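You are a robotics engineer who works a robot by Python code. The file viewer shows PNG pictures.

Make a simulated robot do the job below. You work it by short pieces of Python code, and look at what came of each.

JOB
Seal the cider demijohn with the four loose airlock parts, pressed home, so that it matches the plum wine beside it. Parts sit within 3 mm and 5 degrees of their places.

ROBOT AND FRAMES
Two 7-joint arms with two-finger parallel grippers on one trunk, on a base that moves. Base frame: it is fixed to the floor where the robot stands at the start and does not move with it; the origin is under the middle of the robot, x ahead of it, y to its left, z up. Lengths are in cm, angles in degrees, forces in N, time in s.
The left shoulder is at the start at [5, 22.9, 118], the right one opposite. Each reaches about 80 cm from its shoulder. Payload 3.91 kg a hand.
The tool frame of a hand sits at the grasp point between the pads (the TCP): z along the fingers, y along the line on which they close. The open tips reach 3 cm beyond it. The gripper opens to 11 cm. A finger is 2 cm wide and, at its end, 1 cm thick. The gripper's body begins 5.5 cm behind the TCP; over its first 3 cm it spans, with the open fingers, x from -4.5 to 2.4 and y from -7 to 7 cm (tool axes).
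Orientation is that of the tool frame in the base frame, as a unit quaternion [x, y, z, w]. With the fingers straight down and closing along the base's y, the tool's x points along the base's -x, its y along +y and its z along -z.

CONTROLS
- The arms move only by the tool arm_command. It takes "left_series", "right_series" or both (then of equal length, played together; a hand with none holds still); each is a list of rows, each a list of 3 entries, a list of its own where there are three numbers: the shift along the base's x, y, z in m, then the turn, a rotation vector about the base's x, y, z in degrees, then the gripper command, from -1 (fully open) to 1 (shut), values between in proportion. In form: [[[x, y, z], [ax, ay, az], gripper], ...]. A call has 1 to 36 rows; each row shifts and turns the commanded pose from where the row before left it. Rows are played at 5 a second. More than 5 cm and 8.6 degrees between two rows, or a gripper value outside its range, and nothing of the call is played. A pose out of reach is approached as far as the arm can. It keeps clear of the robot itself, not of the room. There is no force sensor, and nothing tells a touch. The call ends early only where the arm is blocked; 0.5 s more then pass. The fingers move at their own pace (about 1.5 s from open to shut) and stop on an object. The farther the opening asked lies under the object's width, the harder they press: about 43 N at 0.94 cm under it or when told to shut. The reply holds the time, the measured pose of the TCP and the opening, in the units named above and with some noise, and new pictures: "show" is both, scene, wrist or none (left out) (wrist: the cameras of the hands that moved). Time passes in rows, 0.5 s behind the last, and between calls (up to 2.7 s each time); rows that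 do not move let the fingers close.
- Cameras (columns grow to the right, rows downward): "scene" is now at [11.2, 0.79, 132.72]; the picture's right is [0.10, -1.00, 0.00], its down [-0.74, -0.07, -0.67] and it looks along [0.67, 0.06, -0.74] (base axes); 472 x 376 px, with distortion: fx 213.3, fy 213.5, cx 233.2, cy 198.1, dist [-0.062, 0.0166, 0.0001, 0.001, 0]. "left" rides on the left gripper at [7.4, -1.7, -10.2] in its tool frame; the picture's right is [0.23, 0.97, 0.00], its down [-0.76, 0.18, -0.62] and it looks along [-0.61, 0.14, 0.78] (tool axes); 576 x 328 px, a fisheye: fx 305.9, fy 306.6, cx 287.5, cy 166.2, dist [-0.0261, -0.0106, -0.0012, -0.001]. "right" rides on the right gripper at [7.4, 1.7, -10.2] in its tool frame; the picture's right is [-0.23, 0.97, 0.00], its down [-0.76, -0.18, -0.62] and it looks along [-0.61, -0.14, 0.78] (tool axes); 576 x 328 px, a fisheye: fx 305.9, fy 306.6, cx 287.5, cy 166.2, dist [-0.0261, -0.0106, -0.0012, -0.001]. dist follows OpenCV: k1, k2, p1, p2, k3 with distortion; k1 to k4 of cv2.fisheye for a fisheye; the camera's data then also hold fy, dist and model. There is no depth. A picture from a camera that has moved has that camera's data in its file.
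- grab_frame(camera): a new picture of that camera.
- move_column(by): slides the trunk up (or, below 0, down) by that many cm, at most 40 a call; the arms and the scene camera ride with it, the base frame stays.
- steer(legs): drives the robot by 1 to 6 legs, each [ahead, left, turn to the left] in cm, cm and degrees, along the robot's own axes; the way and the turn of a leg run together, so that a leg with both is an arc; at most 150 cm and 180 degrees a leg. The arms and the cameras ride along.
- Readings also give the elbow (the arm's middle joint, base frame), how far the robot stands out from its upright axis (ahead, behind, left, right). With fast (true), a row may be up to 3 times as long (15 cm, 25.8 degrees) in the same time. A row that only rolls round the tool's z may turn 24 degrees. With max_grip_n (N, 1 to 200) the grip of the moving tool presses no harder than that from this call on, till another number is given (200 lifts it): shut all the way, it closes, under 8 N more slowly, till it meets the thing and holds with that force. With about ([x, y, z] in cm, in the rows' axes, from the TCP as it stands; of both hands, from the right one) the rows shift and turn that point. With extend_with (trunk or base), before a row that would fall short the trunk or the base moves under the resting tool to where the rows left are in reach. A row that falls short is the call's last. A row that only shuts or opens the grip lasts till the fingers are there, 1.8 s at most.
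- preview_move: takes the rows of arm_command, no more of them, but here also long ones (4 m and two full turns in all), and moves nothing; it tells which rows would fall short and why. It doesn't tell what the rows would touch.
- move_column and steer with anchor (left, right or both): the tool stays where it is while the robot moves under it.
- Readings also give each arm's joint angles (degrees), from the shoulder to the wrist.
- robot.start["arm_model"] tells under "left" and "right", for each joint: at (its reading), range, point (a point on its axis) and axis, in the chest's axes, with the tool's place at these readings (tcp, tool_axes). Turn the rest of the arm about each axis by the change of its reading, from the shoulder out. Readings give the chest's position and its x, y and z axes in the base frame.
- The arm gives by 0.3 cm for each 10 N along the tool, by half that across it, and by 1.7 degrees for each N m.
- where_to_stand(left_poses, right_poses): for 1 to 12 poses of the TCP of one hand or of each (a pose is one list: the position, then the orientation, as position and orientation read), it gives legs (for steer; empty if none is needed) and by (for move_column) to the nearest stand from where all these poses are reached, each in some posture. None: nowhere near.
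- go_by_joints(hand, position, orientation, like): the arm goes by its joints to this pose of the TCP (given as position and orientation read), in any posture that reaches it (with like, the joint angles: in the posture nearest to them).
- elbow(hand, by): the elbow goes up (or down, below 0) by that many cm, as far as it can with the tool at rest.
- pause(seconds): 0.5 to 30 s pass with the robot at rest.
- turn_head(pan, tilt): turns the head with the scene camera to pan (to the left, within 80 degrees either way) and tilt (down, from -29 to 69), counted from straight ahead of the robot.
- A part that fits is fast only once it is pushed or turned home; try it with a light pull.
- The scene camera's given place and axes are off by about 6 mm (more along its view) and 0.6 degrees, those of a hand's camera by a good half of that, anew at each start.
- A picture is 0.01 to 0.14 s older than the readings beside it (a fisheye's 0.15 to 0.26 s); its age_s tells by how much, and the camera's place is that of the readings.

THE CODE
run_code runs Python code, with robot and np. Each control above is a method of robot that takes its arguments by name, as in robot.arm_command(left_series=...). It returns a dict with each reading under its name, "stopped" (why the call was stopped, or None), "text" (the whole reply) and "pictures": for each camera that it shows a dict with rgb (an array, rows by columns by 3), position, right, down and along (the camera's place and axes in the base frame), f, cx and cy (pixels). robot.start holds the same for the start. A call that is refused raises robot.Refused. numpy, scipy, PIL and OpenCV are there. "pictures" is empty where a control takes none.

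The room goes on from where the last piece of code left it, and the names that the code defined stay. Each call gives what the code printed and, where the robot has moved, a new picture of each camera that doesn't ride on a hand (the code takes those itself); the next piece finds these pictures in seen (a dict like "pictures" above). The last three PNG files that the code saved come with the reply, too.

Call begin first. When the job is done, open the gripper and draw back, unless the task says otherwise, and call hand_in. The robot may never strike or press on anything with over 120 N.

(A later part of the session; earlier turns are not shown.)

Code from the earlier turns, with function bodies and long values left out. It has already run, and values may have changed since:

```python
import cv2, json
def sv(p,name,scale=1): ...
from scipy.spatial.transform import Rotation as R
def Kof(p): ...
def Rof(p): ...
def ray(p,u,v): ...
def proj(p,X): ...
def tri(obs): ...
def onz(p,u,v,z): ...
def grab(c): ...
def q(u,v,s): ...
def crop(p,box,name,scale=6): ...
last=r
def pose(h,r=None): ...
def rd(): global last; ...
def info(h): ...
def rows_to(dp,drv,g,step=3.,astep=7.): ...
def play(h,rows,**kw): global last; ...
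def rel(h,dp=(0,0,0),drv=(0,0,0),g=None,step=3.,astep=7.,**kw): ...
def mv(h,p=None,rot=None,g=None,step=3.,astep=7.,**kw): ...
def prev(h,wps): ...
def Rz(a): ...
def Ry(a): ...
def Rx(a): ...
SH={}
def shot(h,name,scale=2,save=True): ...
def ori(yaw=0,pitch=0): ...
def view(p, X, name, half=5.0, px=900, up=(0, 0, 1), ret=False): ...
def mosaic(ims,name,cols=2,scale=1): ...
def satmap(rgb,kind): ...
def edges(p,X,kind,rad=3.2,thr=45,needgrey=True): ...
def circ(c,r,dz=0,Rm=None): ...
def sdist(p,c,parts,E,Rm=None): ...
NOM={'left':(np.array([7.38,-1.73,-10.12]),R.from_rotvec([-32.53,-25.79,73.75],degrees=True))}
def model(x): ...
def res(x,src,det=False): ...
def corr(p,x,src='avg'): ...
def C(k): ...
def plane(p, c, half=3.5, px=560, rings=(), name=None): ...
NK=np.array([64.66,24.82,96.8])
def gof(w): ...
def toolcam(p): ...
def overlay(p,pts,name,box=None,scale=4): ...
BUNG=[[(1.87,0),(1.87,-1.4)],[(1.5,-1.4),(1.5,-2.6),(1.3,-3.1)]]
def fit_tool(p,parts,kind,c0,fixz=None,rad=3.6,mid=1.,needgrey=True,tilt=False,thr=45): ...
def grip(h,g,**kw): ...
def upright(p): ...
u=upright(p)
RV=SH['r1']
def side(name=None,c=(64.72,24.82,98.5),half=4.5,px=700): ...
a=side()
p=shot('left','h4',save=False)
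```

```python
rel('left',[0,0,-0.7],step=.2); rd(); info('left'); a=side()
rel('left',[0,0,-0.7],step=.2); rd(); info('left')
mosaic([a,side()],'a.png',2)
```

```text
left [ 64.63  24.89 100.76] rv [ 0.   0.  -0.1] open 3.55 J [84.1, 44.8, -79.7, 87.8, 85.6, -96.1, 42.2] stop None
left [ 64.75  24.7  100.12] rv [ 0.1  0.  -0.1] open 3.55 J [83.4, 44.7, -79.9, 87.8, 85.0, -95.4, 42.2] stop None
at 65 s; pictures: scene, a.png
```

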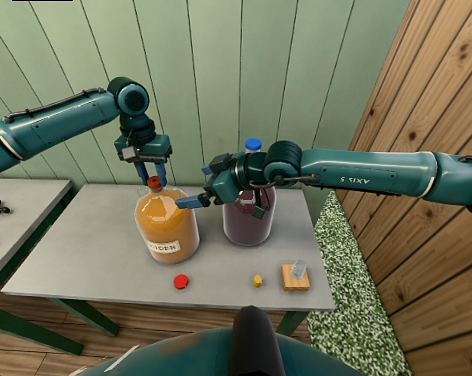

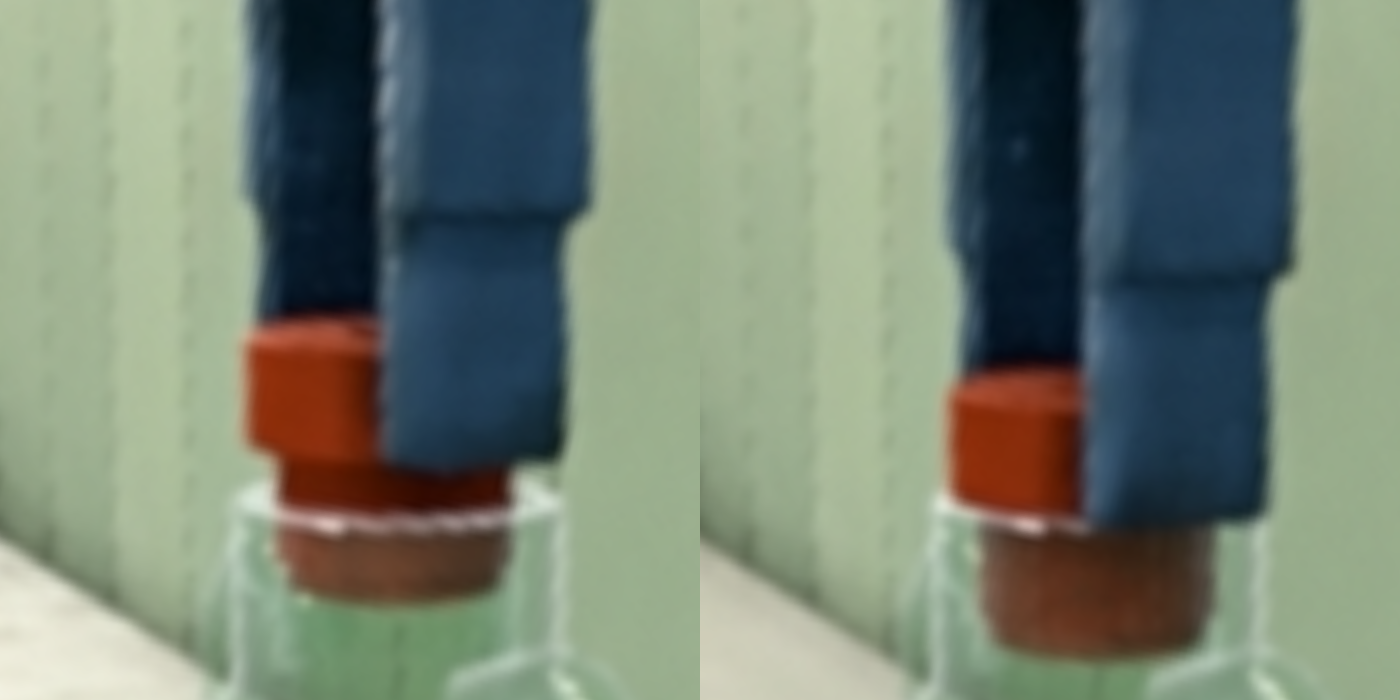

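```python
rel('left',[0,0,-0.6],step=.2); rd(); info('left'); a=side()
rel('left',[0,0,0.55],step=.2); rd(); info('left')
grip('left',gof(5.5)); rel('left',[0,0,3],step=1); p=shot('left','h5',save=False); info('left')
mosaic([a,side()],'a.png',2)
print(fit_tool(p,[[(1.87,0),(1.87,-1.4)]],'red',[0,0,4.8],needgrey=False,thr=90))
```

```text
left [ 64.77  24.74 100.12] rv [ 0.   0.  -0.1] open 3.55 J [83.3, 44.6, -79.7, 87.5, 85.0, -95.4, 41.9] stop None
left [ 64.77  24.74 100.12] rv [ 0.   0.  -0.1] open 3.55 J [83.3, 44.7, -79.7, 87.6, 85.0, -95.4, 42.0] stop None
left [64.78 24.8  99.9 ] rv [-0.1  0.1  0.2] open 5.47 J [83.1, 44.8, -79.7, 87.8, 85.0, -95.2, 42.4] stop None
left [ 64.65  24.84 103.08] rv [-0.1  0.   0.2] open 5.47 J [85.6, 44.4, -77.0, 87.4, 86.5, -99.8, 42.5] stop None
(array([-0.186,  0.063,  5.205,  0.   ,  0.   ]), 0.75, 192)
at 71 s; pictures: scene, a.png
```

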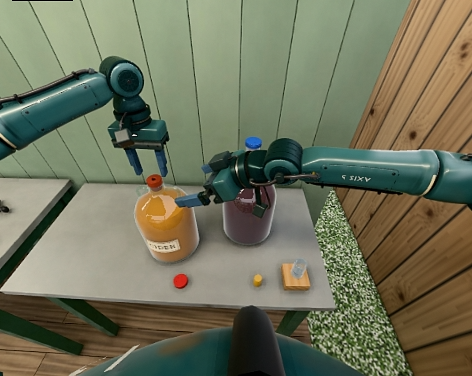

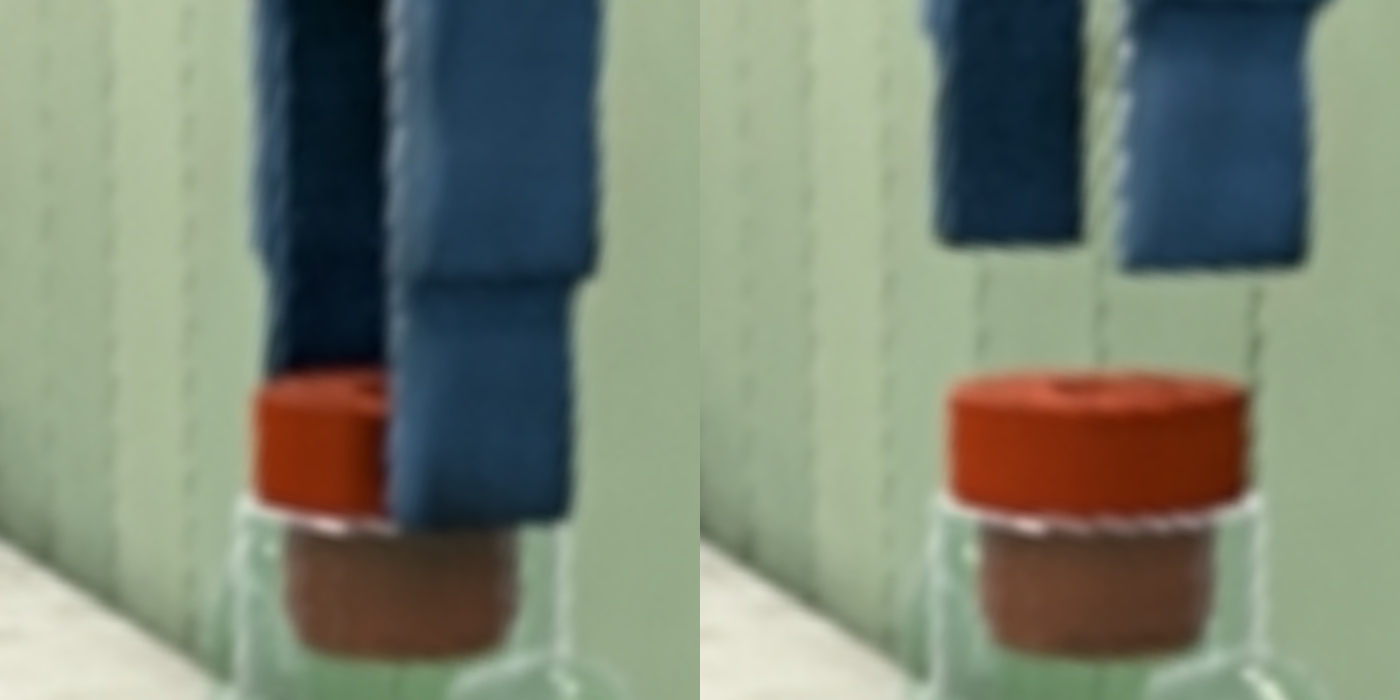

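```python
a0=side()
grip('left',gof(0.8)); rel('left',[0.08,0,-1.6],step=.5); rd(); info('left')
for d in (0.5,0.5,0.45):
    rel('left',[0,0,-d],step=.2); rd(); info('left')
a=side()
rel('left',[0,0,4],step=.7); rd(); info('left'); b=side()
mosaic([a0[200:,150:650],a[200:,150:650],b[200:,150:650]],'a.png',3)
```

```text
left [ 64.65  24.83 103.07] rv [-0.1  0.   0.2] open 0.81 J [85.6, 44.3, -77.0, 87.4, 86.5, -99.8, 42.5] stop None
left [ 64.67  24.97 101.52] rv [0.  0.  0.2] open 0.81 J [83.9, 44.6, -77.4, 87.8, 85.3, -98.1, 42.4] stop None
left [ 64.66  24.97 101.52] rv [ 0.  -0.1  0.1] open 0.82 J [83.8, 44.6, -77.3, 87.7, 85.2, -98.1, 42.3] stop None
left [ 64.66  24.97 101.52] rv [ 0.  -0.2  0.1] open 0.82 J [83.7, 44.6, -77.2, 87.6, 85.1, -98.0, 42.3] stop None
left [ 64.65  24.96 101.52] rv [ 0.  -0.3  0.2] open 0.82 J [83.6, 44.5, -77.2, 87.5, 85.0, -98.0, 42.3] stop None
left [ 64.68  24.73 104.07] rv [0.  0.  0.2] open 0.81 J [86.0, 43.9, -75.6, 86.9, 86.5, -101.4, 42.4] stop None
at 80 s; pictures: scene, a.png
```

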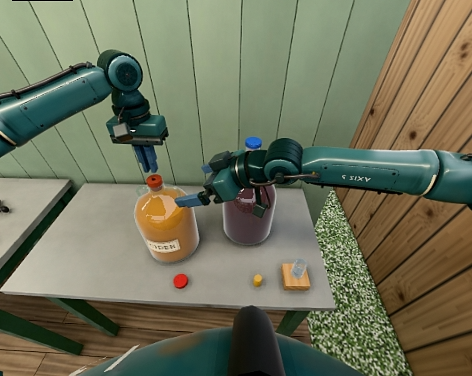

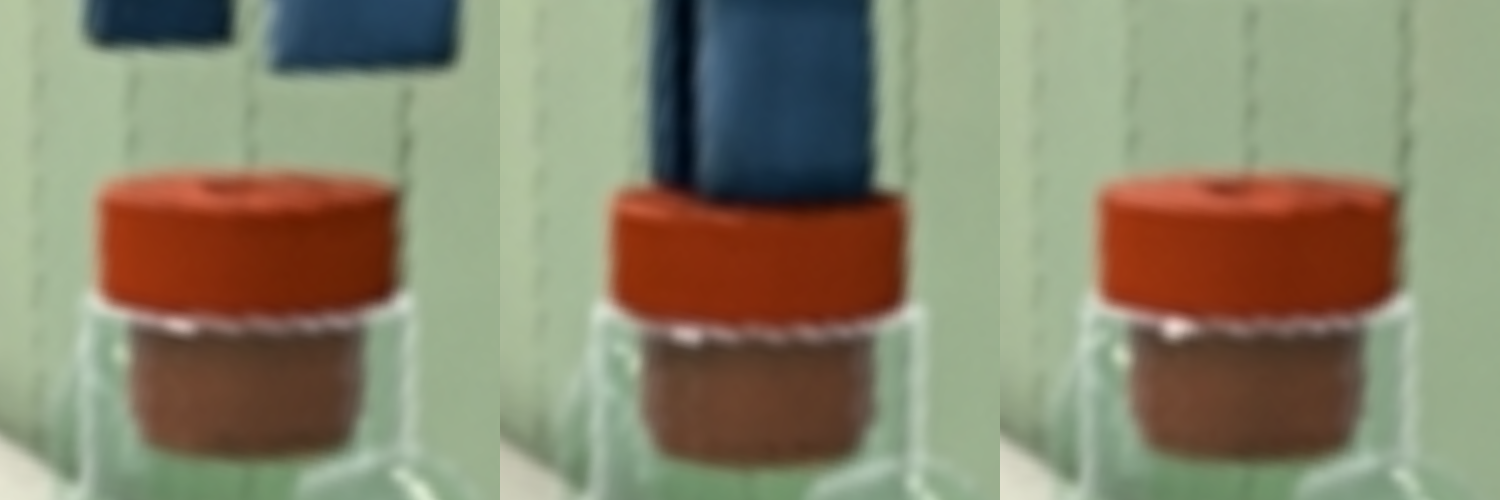

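```python
rel('left',[0,0,3],g=gof(7)); p=shot('left','b0',save=False); info('left')
x,_,_=fit_tool(p,[[(1.87,0),(1.87,-1.4)]],'red',[0,0,8.8],needgrey=False,thr=90); print(x, p['tcp']+p['R'].apply(x[:3]))
mv('right',[56,0,107],ori(60,45)); mv('right',[54,-14,110],ori(20,10)); mv('right',[45,-42,108],ori(0,0)); info('right'); print(last['right_elbow'])
prev('left',[([52,10,107],ori(0,0)),([50,-10,95],ori(0,0)),([51,-15.5,88],ori(0,0)),([55.5,-15.5,78],ori(0,0))])
```

```text
left [ 64.83  24.71 106.82] rv [ 0.  -0.1  0.2] open 7.03 J [88.9, 43.3, -75.0, 85.7, 88.1, -104.0, 42.2] stop None
[-0.067  0.136  9.417  0.     0.   ] [64.916 24.846 97.403]
right [ 45.04 -42.13 108.23] rv [0.  0.2 0. ] open 11.02 J [118.2, 92.1, -99.0, 119.0, -81.2, 107.3, -151.5] stop None
[19.06, -54.1, 118.27]
every row is in reach
at 87 s; pictures: scene
```

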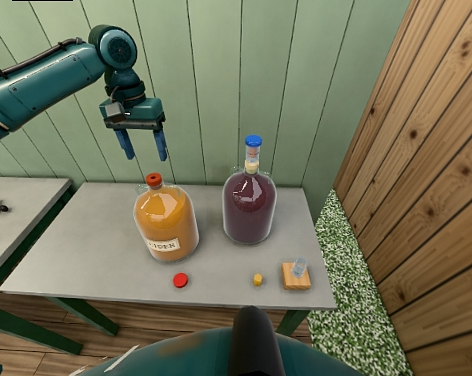

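```python
mv('left',[52,10,107],ori(0,0)); mv('left',[50,-10,95],ori(0,0)); mv('left',[52,-15.5,87],ori(0,0)); info('left'); print(last['left_elbow'])
p1=shot('left','b1',save=False)
mv('left',[55,-15.5,86],ori(-45,0)); info('left'); p2=shot('left','b2',save=False)
mv('left',[51,-14,84.5],ori(0,25)); info('left'); p3=shot('left','b3',save=False)
BO=np.array([55.6,-15.5,76])
mosaic([view(C(k),BO,None,5,600,ret=True) for k in('b1','b2','b3')],'a.png',3)
```

```text
left [ 51.83 -15.39  86.97] rv [-0.1  0.3 -0.1] open 7.03 J [74.9, -13.1, -94.7, 69.1, 77.0, -83.7, 83.2] stop None
[46.77, 14.25, 109.53]
left [ 55.32 -15.48  85.89] rv [  0.    0.1 -45.2] open 7.03 J [75.6, -15.5, -96.3, 59.2, 79.3, -81.0, 31.0] stop None
left [ 50.91 -13.87  84.63] rv [ -0.1 -25.1  -0.1] open 7.03 J [74.5, -11.3, -105.3, 86.8, 50.4, -83.4, 105.8] stop None
at 98 s; pictures: scene, a.png
```

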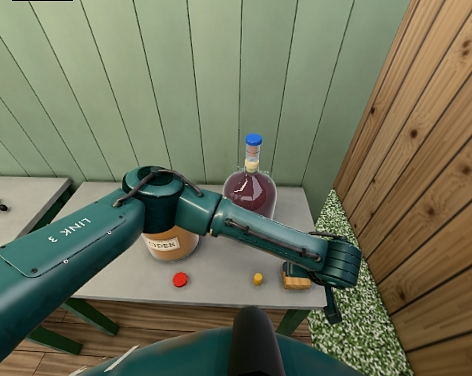

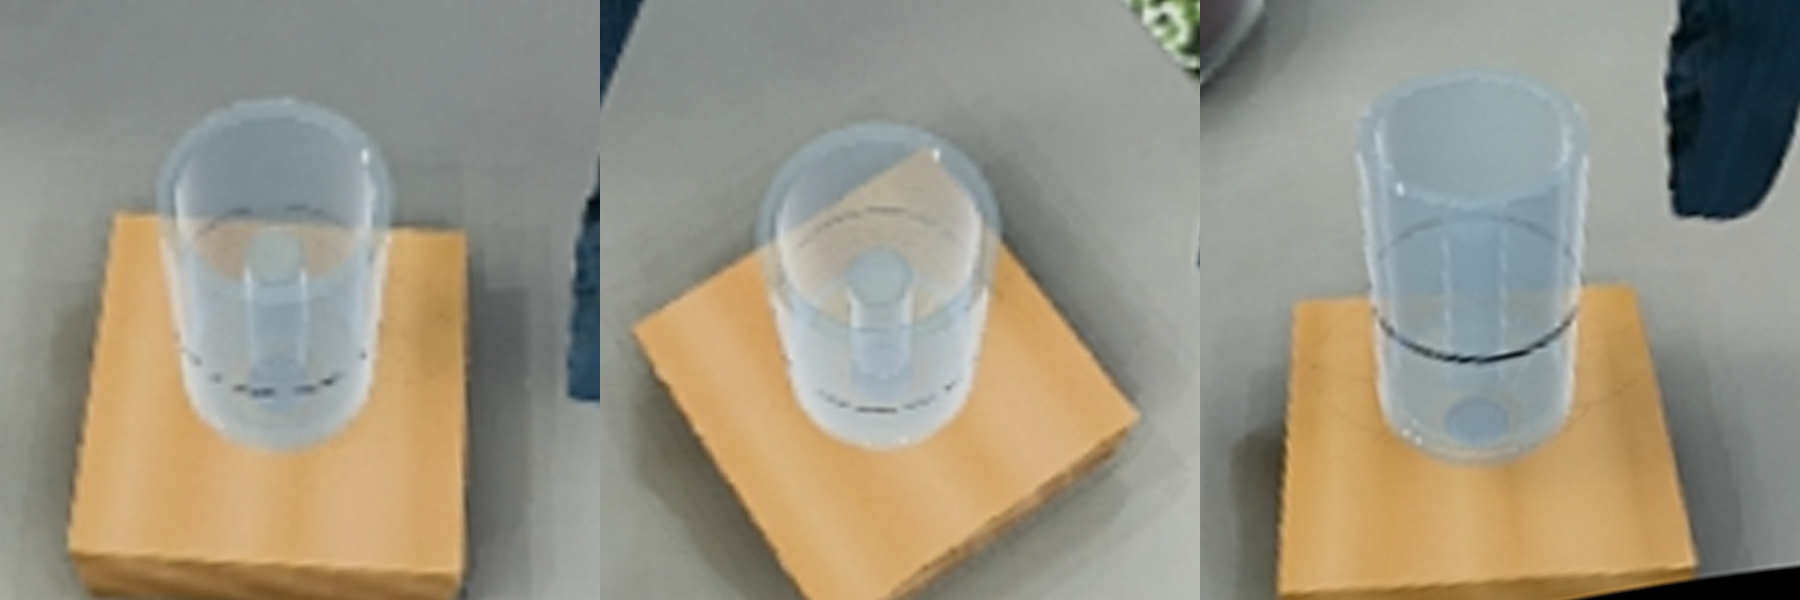

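```python
def unview(p,X,half,px,u,v,up=(0,0,1)):
    o=np.array(p['position']); f=np.array(X,float)-o; f/=np.linalg.norm(f)
    r=np.cross(f,up); r/=np.linalg.norm(r); d=np.cross(f,r)
    P_=np.array(X)+(u-(px-1)/2)/(px/2)*half*r+(v-(px-1)/2)/(px/2)*half*d
    return (p,*proj(p,P_))
def T3(pts): return tri([unview(C(k),BO,5,600,u,v) for k,(u,v) in zip(('b1','b2','b3'),pts)])
print('rim',T3([(275,201),(278,229),(274,137)]))
print('tube',T3([(276,259),(281,277),(275,225)]))
print('base',T3([(277,383),(281,372),(277,419)]))
print('line',T3([(277,300),(280,309),(276,289)]))
RIM=T3([(275,201),(278,229),(274,137)])[0]
mosaic([plane(C(k),RIM,2.5,500,rings=(1.5,1.8)) for k in('b1','b2','b3')],'a.png',3)
```

```text
rim (array([ 55.498, -15.138,  79.368]), [array([0.2, 1.3]), array([-0.7, -0.6]), array([-0.1, -0.6])])
tube (array([ 55.447, -15.131,  77.707]), [array([0.2, 1.1]), array([-0.6, -0.4]), array([-0.1, -0.6])])
base (array([ 55.438, -15.082,  73.064]), [array([0.2, 1.2]), array([-0.8, -0.2]), array([ 0.3, -0.6])])
line (array([ 55.471, -15.118,  76.295]), [array([0.3, 1.1]), array([-0.7, -0.2]), array([ 0.1, -0.6])])
at 98 s; pictures: a.png
```

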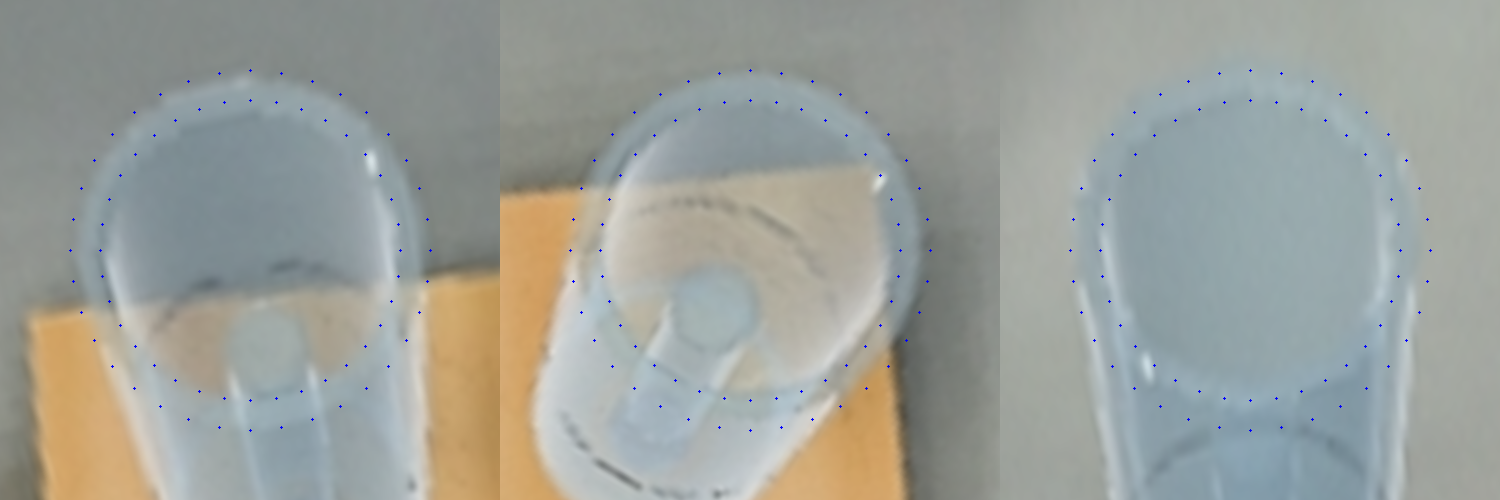

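```python
mv('left',[53,-15.1,86],ori(0,0)); mv('left',[55.48,-15.13,84],ori(0,0),g=gof(6)); rd(); info('left')
mv('left',[55.48,-15.13,78.7],ori(0,0),step=1.2); p=shot('left','b4',save=False); info('left')
u=upright(p); dz=79.35-p['tcp'][2]
mosaic([plane(u,[0,0,dz],3.5,700,rings=(1.45,1.75)),plane(u,[0,0,dz-3.05],3.5,700,rings=(1.75,))],'a.png',2); sv(p,'b.png',2)
```

```text
left [ 55.54 -15.12  83.84] rv [-0.2 -0.1  0. ] open 6.03 J [70.9, -15.0, -93.6, 58.1, 73.4, -81.4, 74.7] stop None
left [ 55.52 -15.12  78.68] rv [0.1 0.1 0. ] open 6.03 J [65.3, -17.7, -96.0, 49.8, 70.4, -76.7, 70.9] stop None
at 102 s; pictures: scene, a.png, b.png
```

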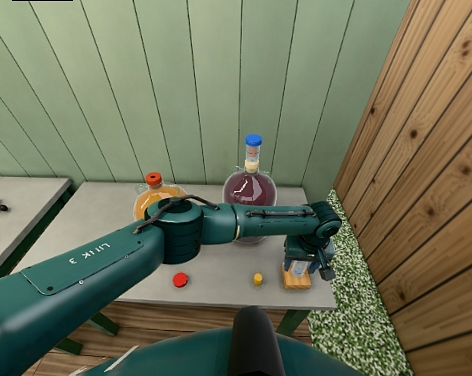

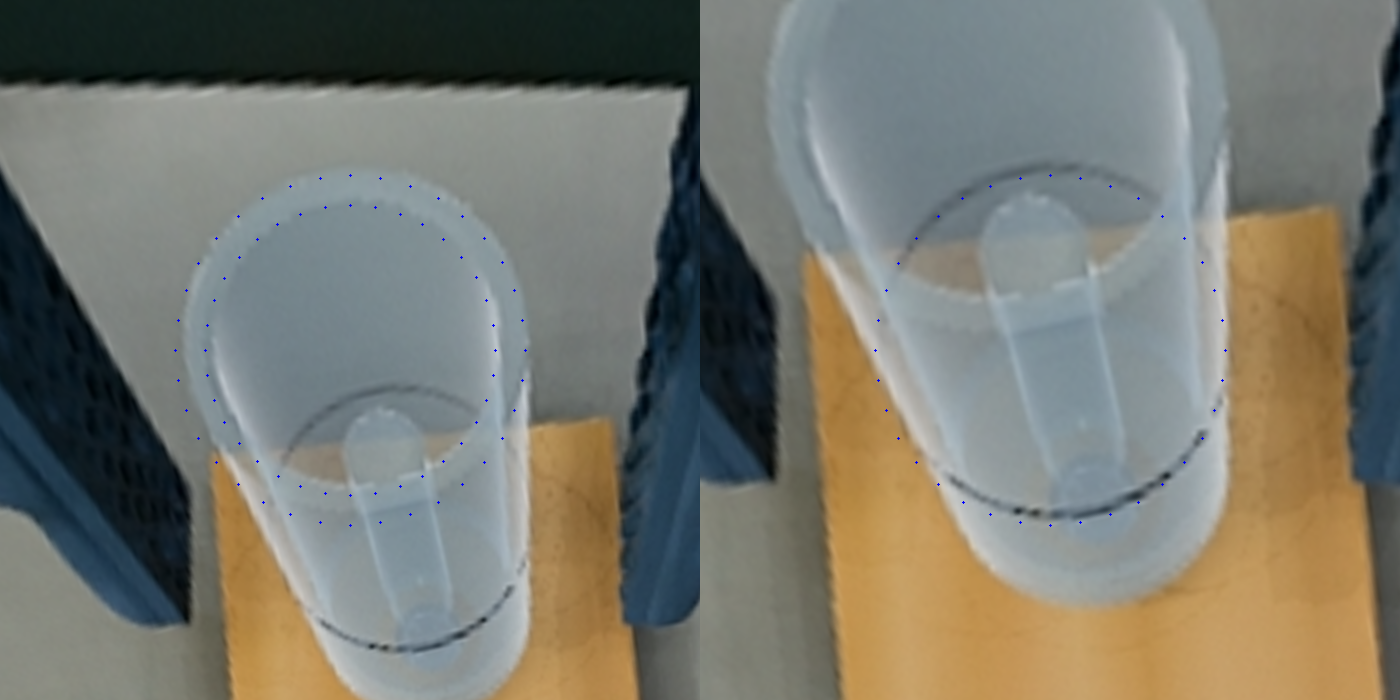

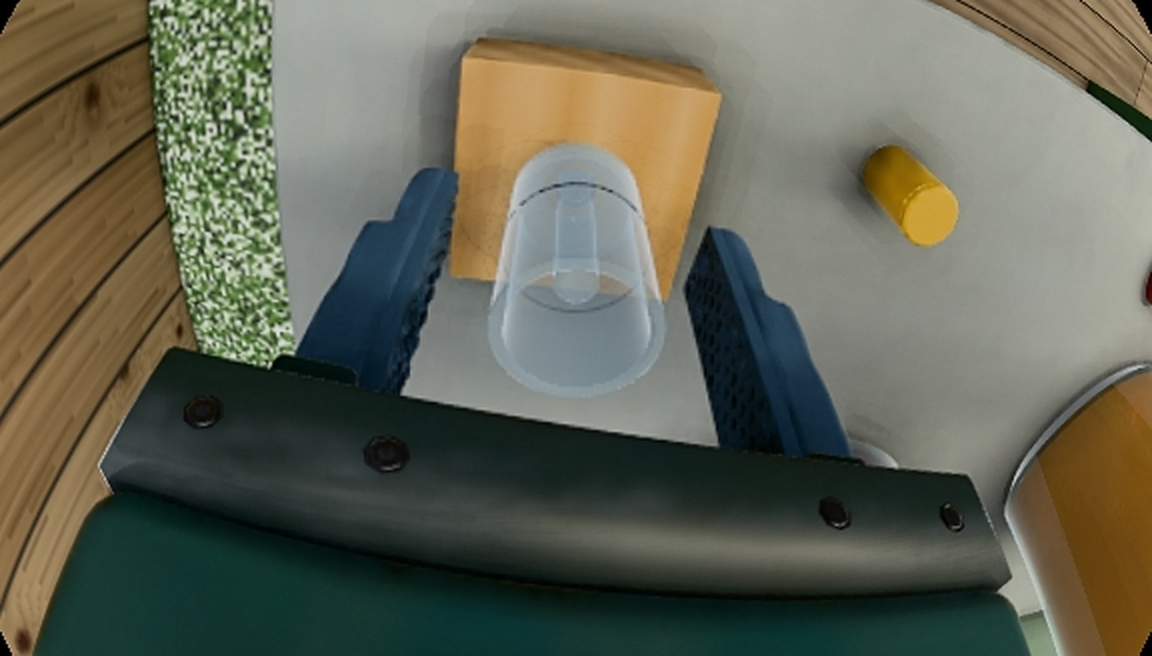

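```python
rel('left',[0.05,-0.04,0]); grip('left',1,max_grip_n=30)
pa=shot('left','b5',save=False)
rel('left',[0,0,1.5],step=.3); pb=shot('left','b6',save=False); info('left')
mosaic([pa['rgb'],pb['rgb']],'a.png',1,2)
```

```text
left [ 55.53 -15.08  78.7 ] rv [0.1 0.1 0.1] open 3.42 J [65.2, -18.0, -96.0, 49.3, 70.4, -76.7, 70.8] stop None
left [ 55.54 -15.17  80.11] rv [0.1 0.1 0.1] open 3.42 J [67.8, -17.2, -96.7, 52.1, 72.8, -77.5, 72.3] stop None
at 107 s; pictures: scene, a.png
```

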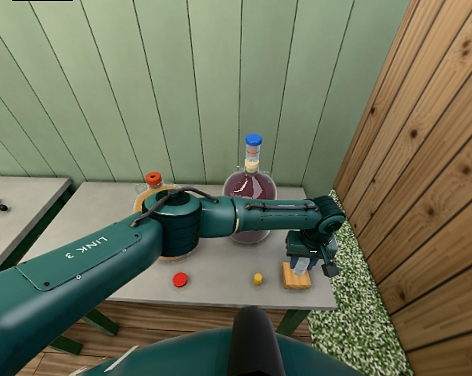

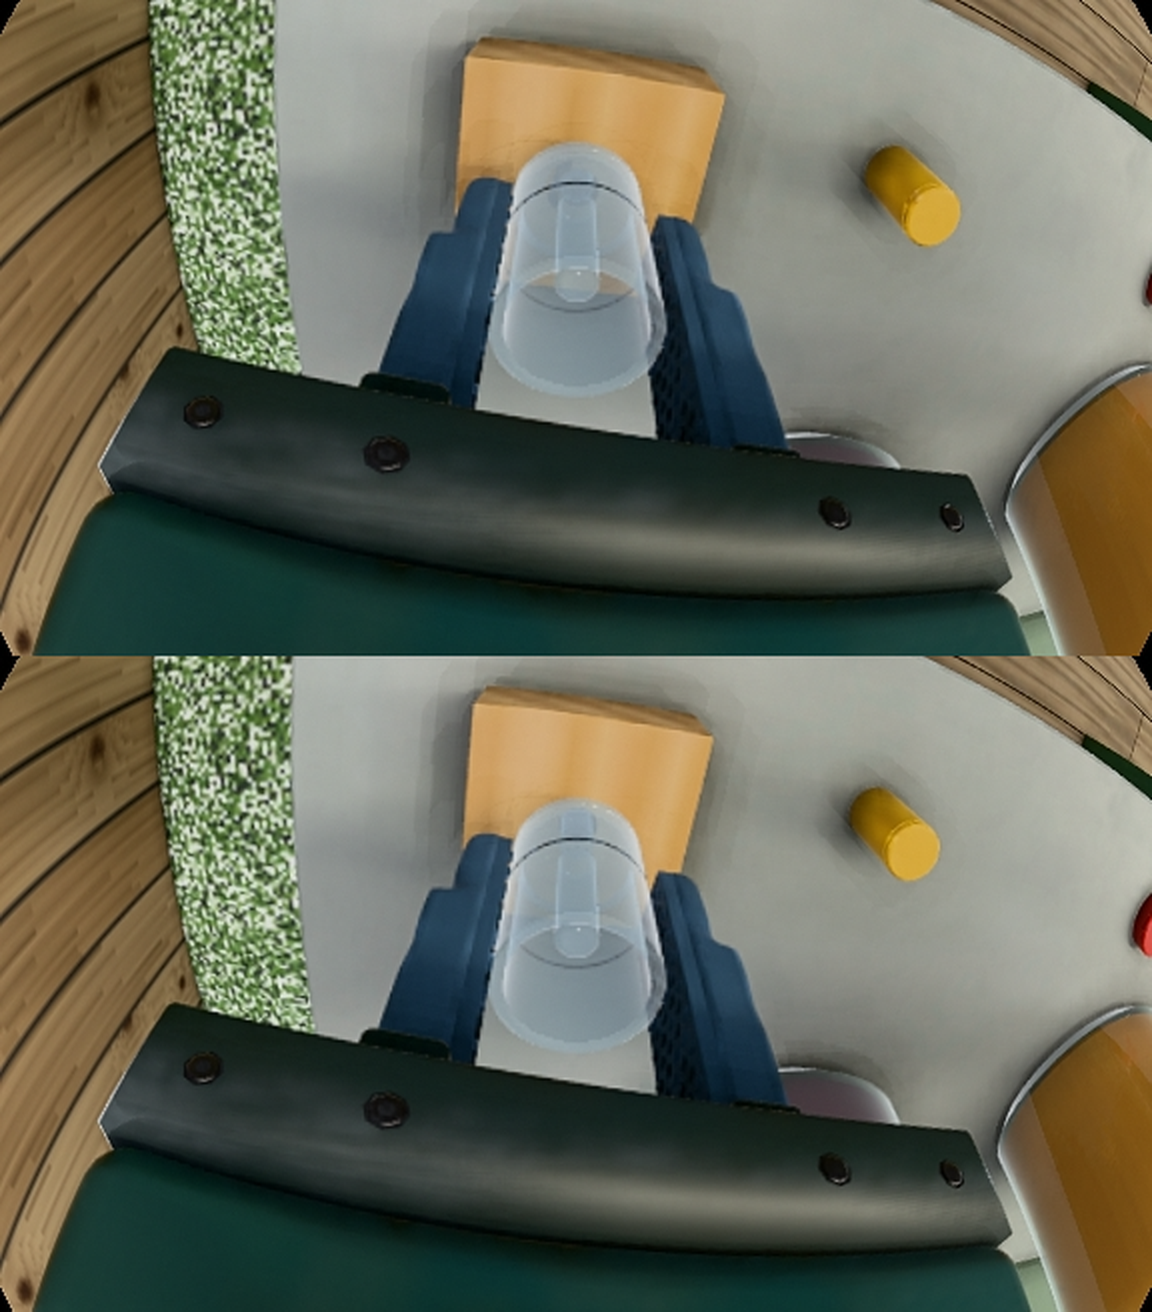

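```python
rel('left',[0,0,2.5],step=.5); rel('left',[0,0,5],step=1.5); pb=shot('left','b7',save=False); info('left')
mv('left',[52,-8,100],ori(0,0),step=2.5); mv('left',[52,8,111],ori(0,0),step=2.5); mv('left',[64.75,24.82,110.5],ori(0,0),step=2.5); rd(); info('left')
mv('right',[54,-14,110],ori(20,10)); mv('right',[56,0,107],ori(60,45)); mv('right',[60,11,103.5],ori(73,60),step=2); info('right')
RV=shot('right','r3',save=False); p=shot('left','b8',save=False)
mosaic([view(C(p),[64.75,24.82,102],None,4.5,700,ret=True),side(c=(64.72,24.82,102),half=6)],'a.png',2)
```

```text
left [ 55.51 -15.3   87.64] rv [0.1 0.1 0.1] open 3.42 J [74.6, -14.6, -90.8, 61.1, 75.3, -85.8, 76.2] stop None
left [ 64.81  24.79 110.69] rv [0. 0. 0.] open 3.42 J [98.9, 42.8, -82.4, 83.5, 94.9, -104.2, 41.5] stop None
right [ 60.17  10.9  103.4 ] rv [ 37.8 -51.1  66.1] open 11.02 J [86.5, 23.9, -95.4, 101.3, -104.7, 24.6, -168.4] stop None
at 124 s; pictures: scene, a.png
```

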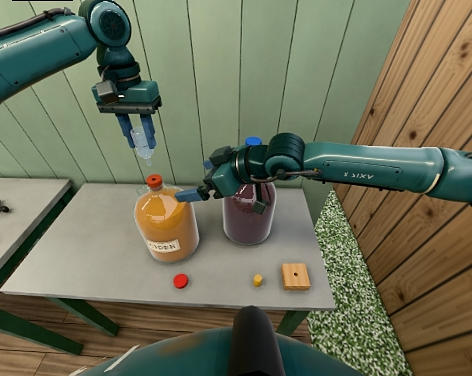

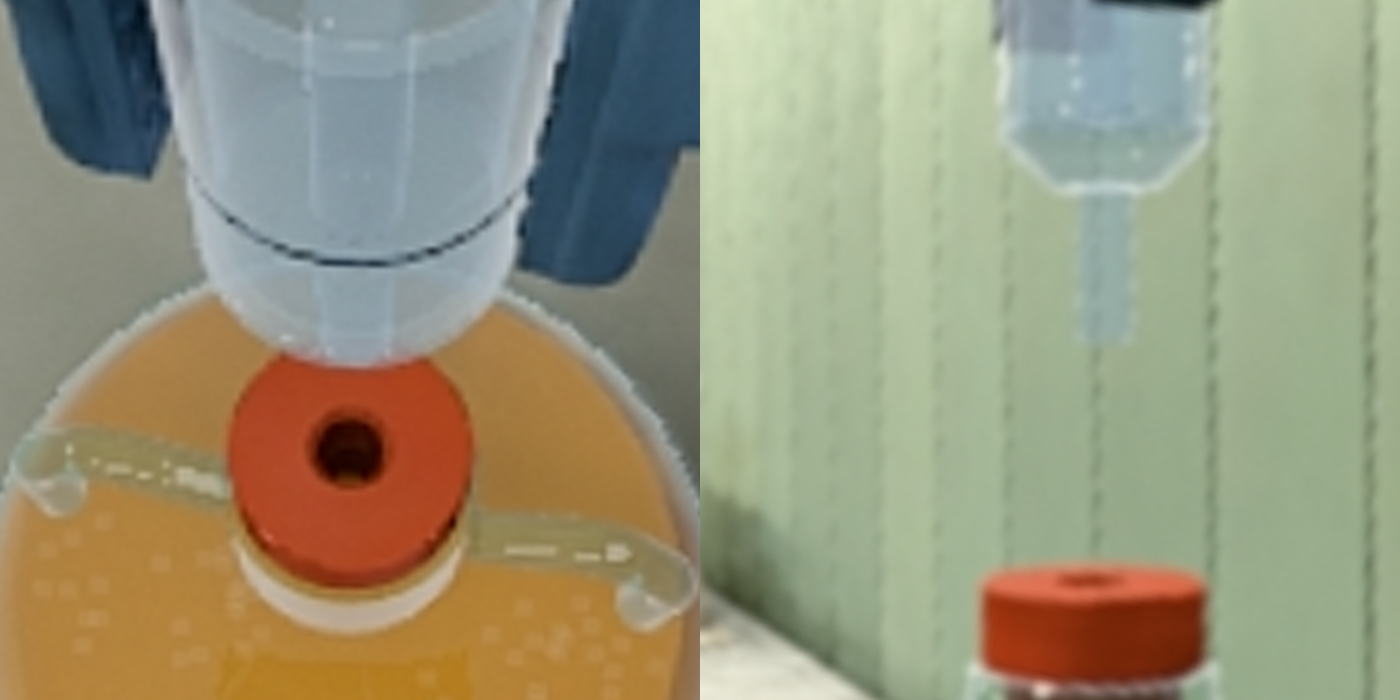

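```python
rel('left',[-0.1,0,-3.3],step=.7); p=shot('left','b9',save=False); info('left')
def lview(p,dz,half=3,px=700):
    # left camera, looking at the tool axis dz below the TCP; the axis is the middle column
    im=view(upright(p),[0,0,-dz],None,half,px,ret=True)
    for y in range(0,px,25): cv2.circle(im,(px//2,y),1,(0,255,0),-1)
    return im
mosaic([lview(p,7.5),side(c=(64.72,24.82,100),half=3.5)],'a.png',2)
```

```text
left [ 64.81  24.82 107.26] rv [0. 0. 0.] open 3.42 J [95.6, 44.1, -84.0, 85.7, 93.2, -100.1, 42.0] stop None
at 126 s; pictures: scene, a.png
```

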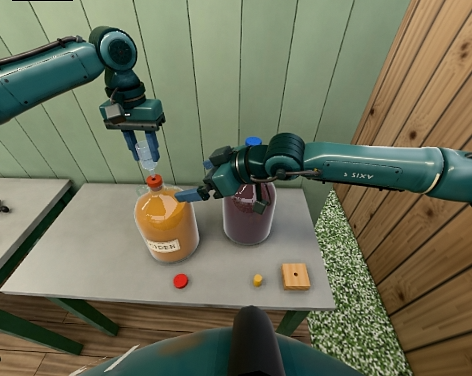

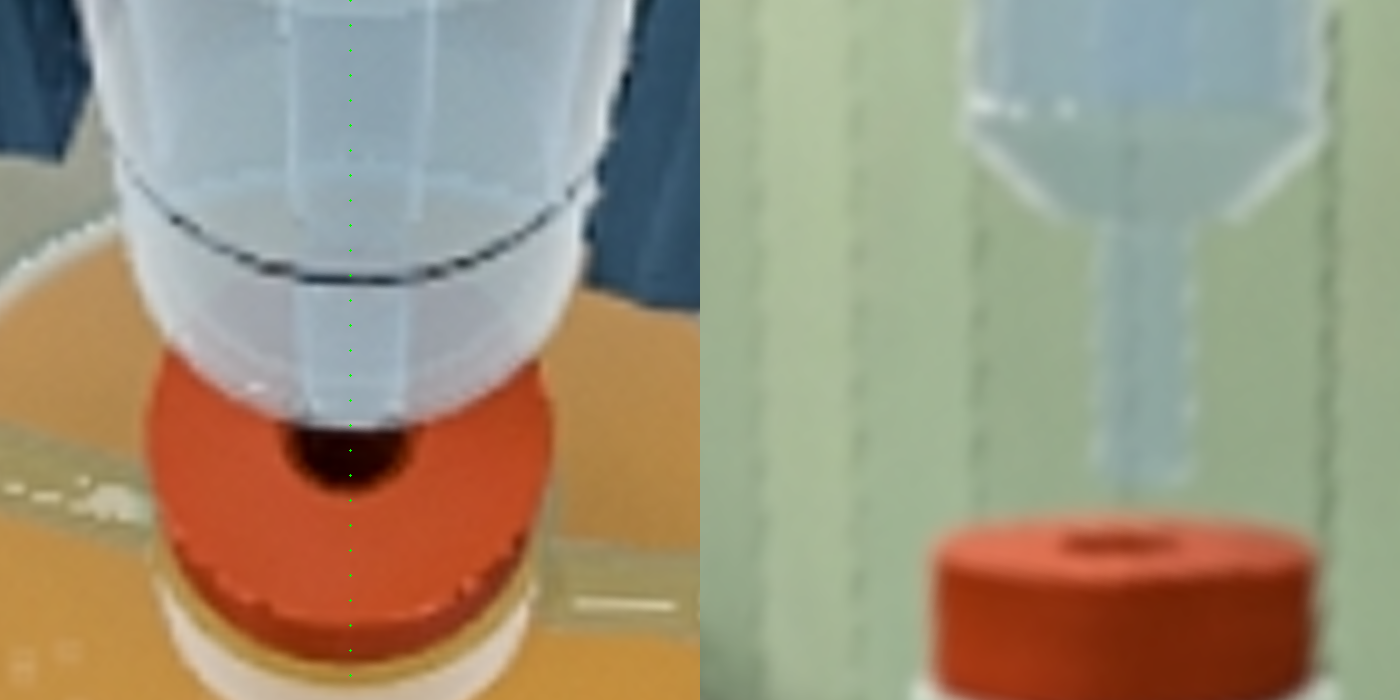

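```python
rel('left',[-0.19,0.02,-0.25],step=.2); p=shot('left','b9',save=False); info('left')
mosaic([lview(p,7.5),side(c=(64.72,24.82,100),half=3.5)],'a.png',2)
```

```text
left [ 64.56  24.83 107.03] rv [0. 0. 0.] open 3.42 J [95.3, 44.2, -84.0, 86.1, 93.1, -99.9, 42.2] stop None
at 127 s; pictures: scene, a.png
```

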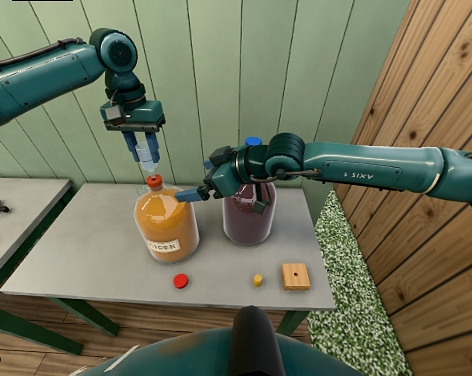

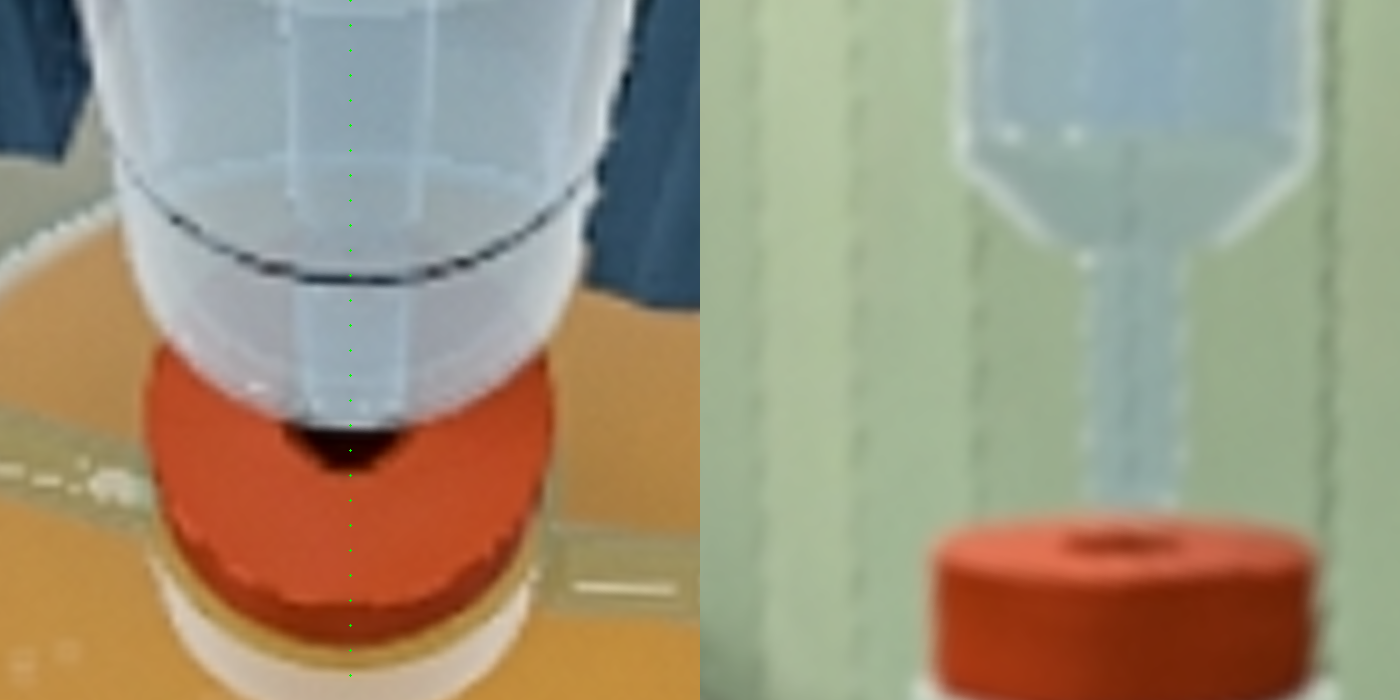

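```python
rel('left',[-0.07,0.045,-0.1],step=.2); rd(); a=side(c=(64.72,24.82,100),half=3.5)
rel('left',[0,0,-0.7],step=.15); p=shot('left','b9',save=False); info('left')
mosaic([a,lview(p,7.5),side(c=(64.72,24.82,100),half=3.5)],'a.png',3,.85)
```

```text
left [ 64.54  25.01 106.12] rv [ 0.  -0.1  0. ] open 3.42 J [94.5, 44.8, -84.1, 87.1, 92.6, -99.0, 42.5] stop None
at 130 s; pictures: scene, a.png
```

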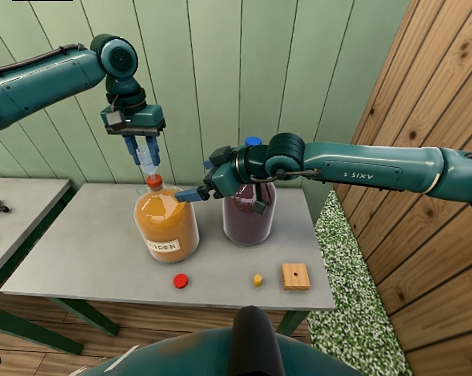

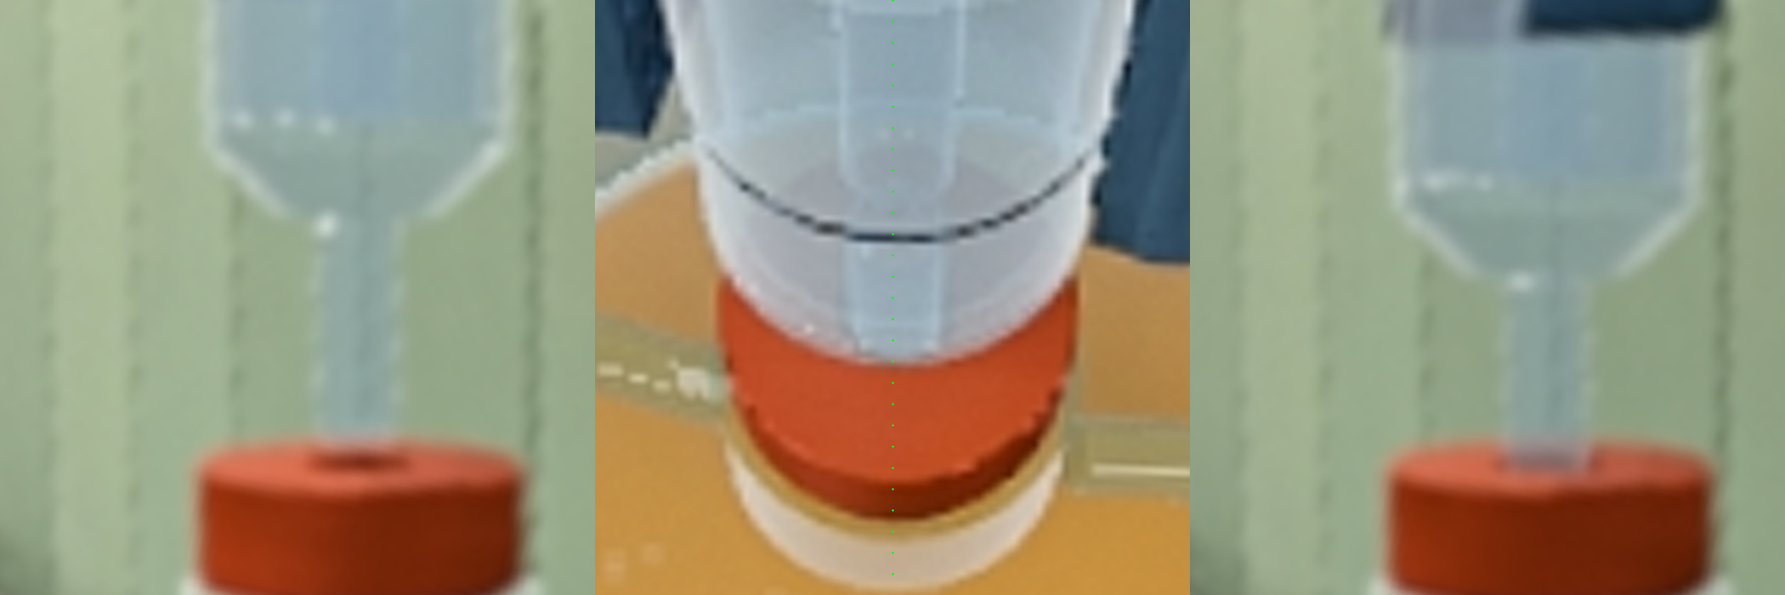

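```python
rel('left',[0.02,0,-1.1],step=.2); rd(); info('left'); a=side(c=(64.72,24.82,100),half=3.5)
rel('left',[0,0,-1.0],step=.2,max_grip_n=43); p=shot('left','b9',save=False); info('left')
mosaic([a,lview(p,7.5),side(c=(64.72,24.82,100),half=3.5)],'a.png',3,.85)
```

```text
left [ 64.55  24.79 105.23] rv [0.1 0.  0. ] open 3.42 J [93.4, 44.9, -84.4, 87.4, 91.9, -98.0, 42.6] stop None
left [ 64.48  24.93 104.23] rv [-0.5 -0.2  0. ] open 3.41 J [92.2, 45.3, -84.4, 87.8, 91.4, -96.7, 42.5] stop None
at 134 s; pictures: scene, a.png
```

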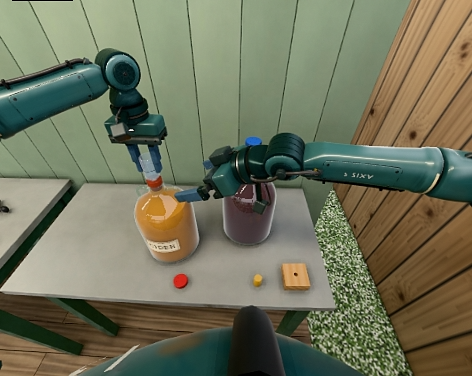

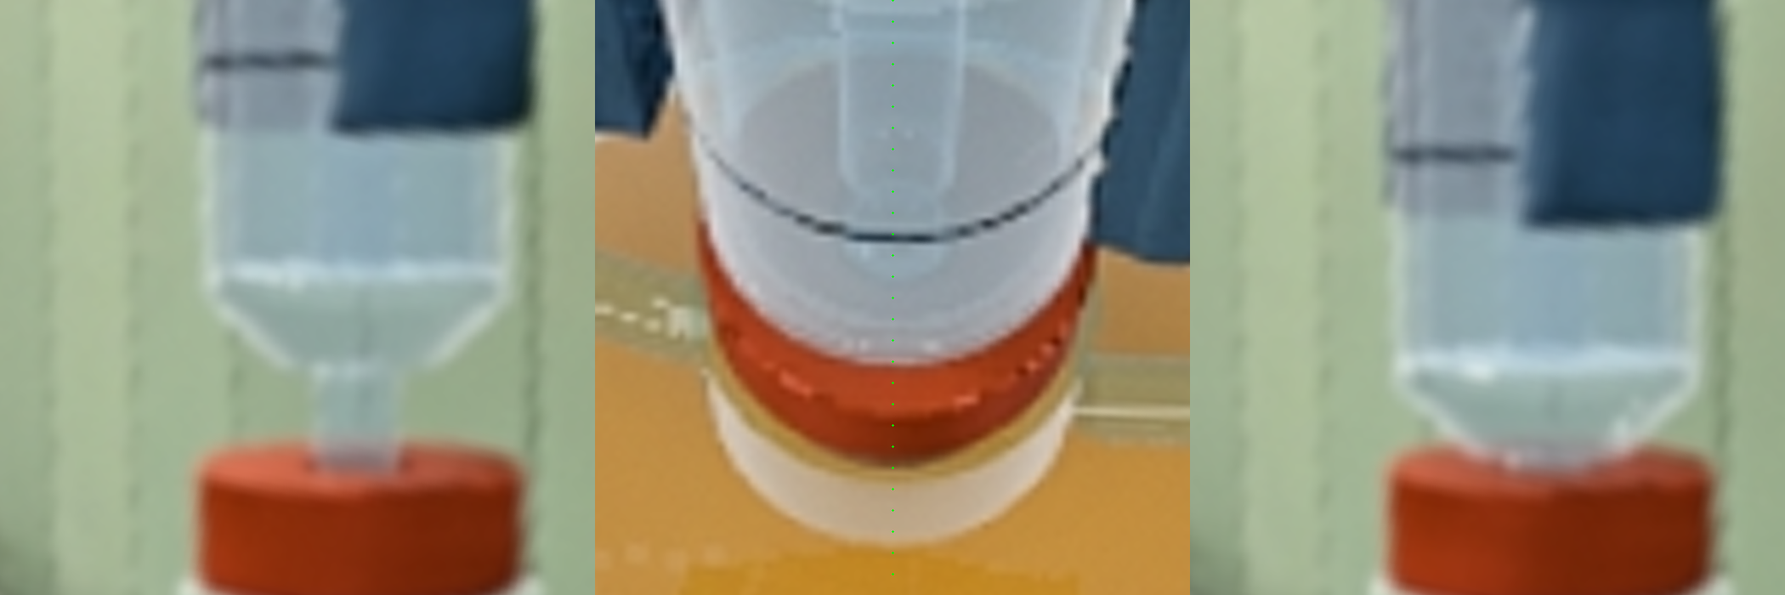

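```python
ims=[]
for d in (.5,.5):
    rel('left',[0,0,-d],step=.15); rd(); info('left'); ims.append(side(c=(64.72,24.82,100),half=3.5))
rel('left',[0,0,.9],step=.3); p=shot('left','b9',save=False); info('left'); ims.append(side(c=(64.72,24.82,100),half=3.5))
mosaic(ims,'a.png',3,.85)
```

```text
left [ 64.48  24.93 104.01] rv [-0.3 -0.6 -0.2] open 3.41 J [92.0, 45.4, -84.4, 88.0, 91.1, -96.5, 42.5] stop None
left [ 64.49  24.91 104.01] rv [-0.1 -0.5 -0.1] open 3.41 J [92.0, 45.2, -84.4, 87.8, 90.9, -96.7, 42.5] stop None
left [ 64.47  24.92 104.03] rv [-0.1 -0.3  0. ] open 3.41 J [92.0, 45.3, -84.2, 88.1, 91.1, -96.8, 42.7] stop None
at 138 s; pictures: scene, a.png
```

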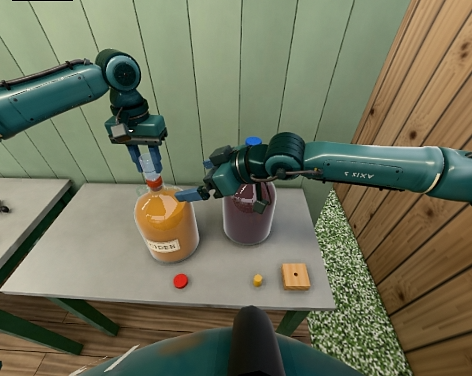

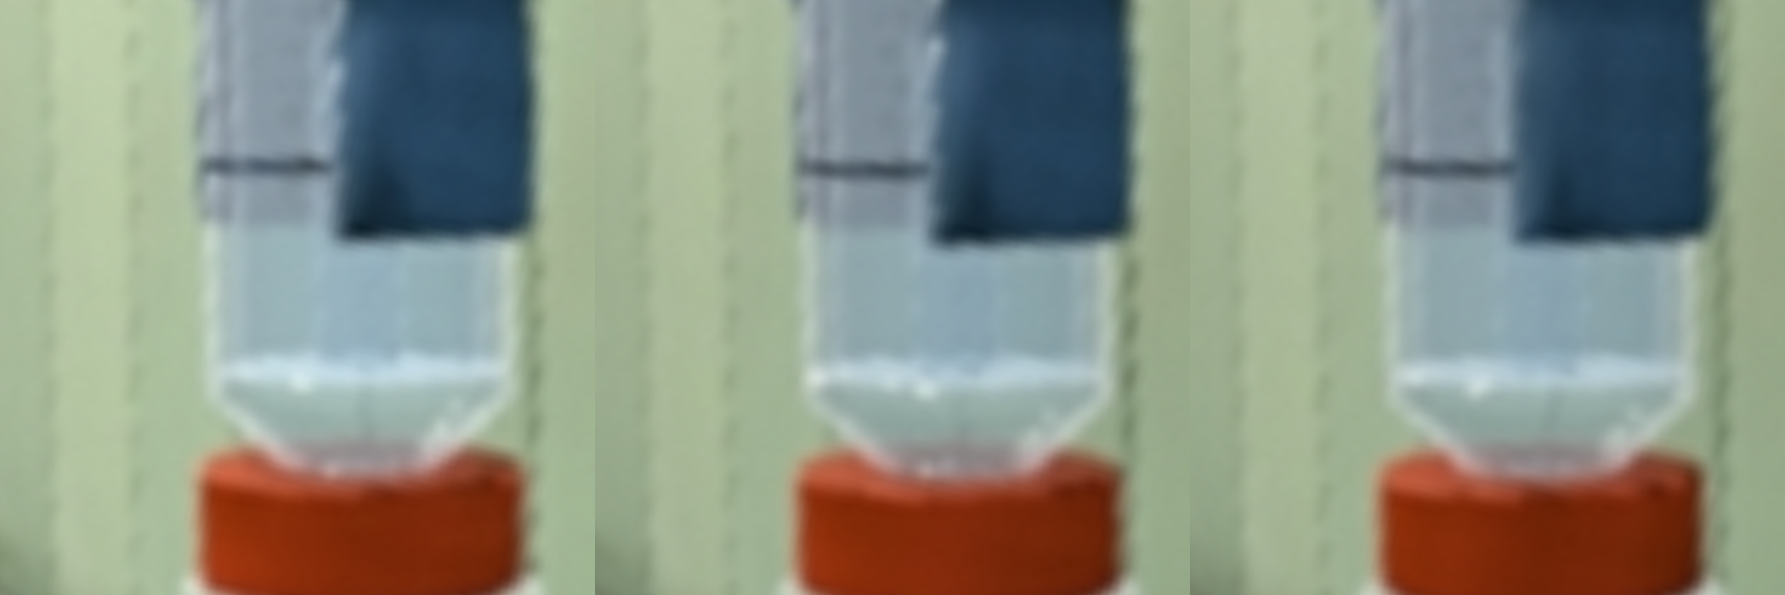

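```python
ims=[]
rel('left',[0,0,.25],step=.1); rd(); info('left'); ims.append(side(c=(64.72,24.82,99),half=3.5))
rel('left',[0,0,-1.45],step=.2); rd(); info('left'); ims.append(side(c=(64.72,24.82,99),half=3.5))
rel('left',[0,0,1.15],step=.3); rd(); info('left')
grip('left',gof(6)); ims.append(side(c=(64.72,24.82,99),half=3.5))
mosaic(ims,'a.png',3,.85)
```

```text
left [ 64.46  24.87 104.56] rv [-0.3 -0.1  0. ] open 3.41 J [92.2, 45.1, -84.1, 87.5, 91.4, -97.3, 42.4] stop None
left [ 64.65  24.89 104.09] rv [-0.1 -0.1  0. ] open 3.41 J [91.6, 45.0, -84.0, 87.3, 90.8, -97.1, 42.3] stop None
left [ 64.66  24.91 104.1 ] rv [-0.2 -0.1  0. ] open 3.41 J [91.6, 45.1, -83.8, 87.5, 91.0, -97.2, 42.4] stop None
left [ 64.66  24.91 104.11] rv [-0.2 -0.1  0. ] open 5.99 J [91.6, 45.1, -83.8, 87.5, 91.0, -97.2, 42.4] stop None
at 145 s; pictures: scene, a.png
```

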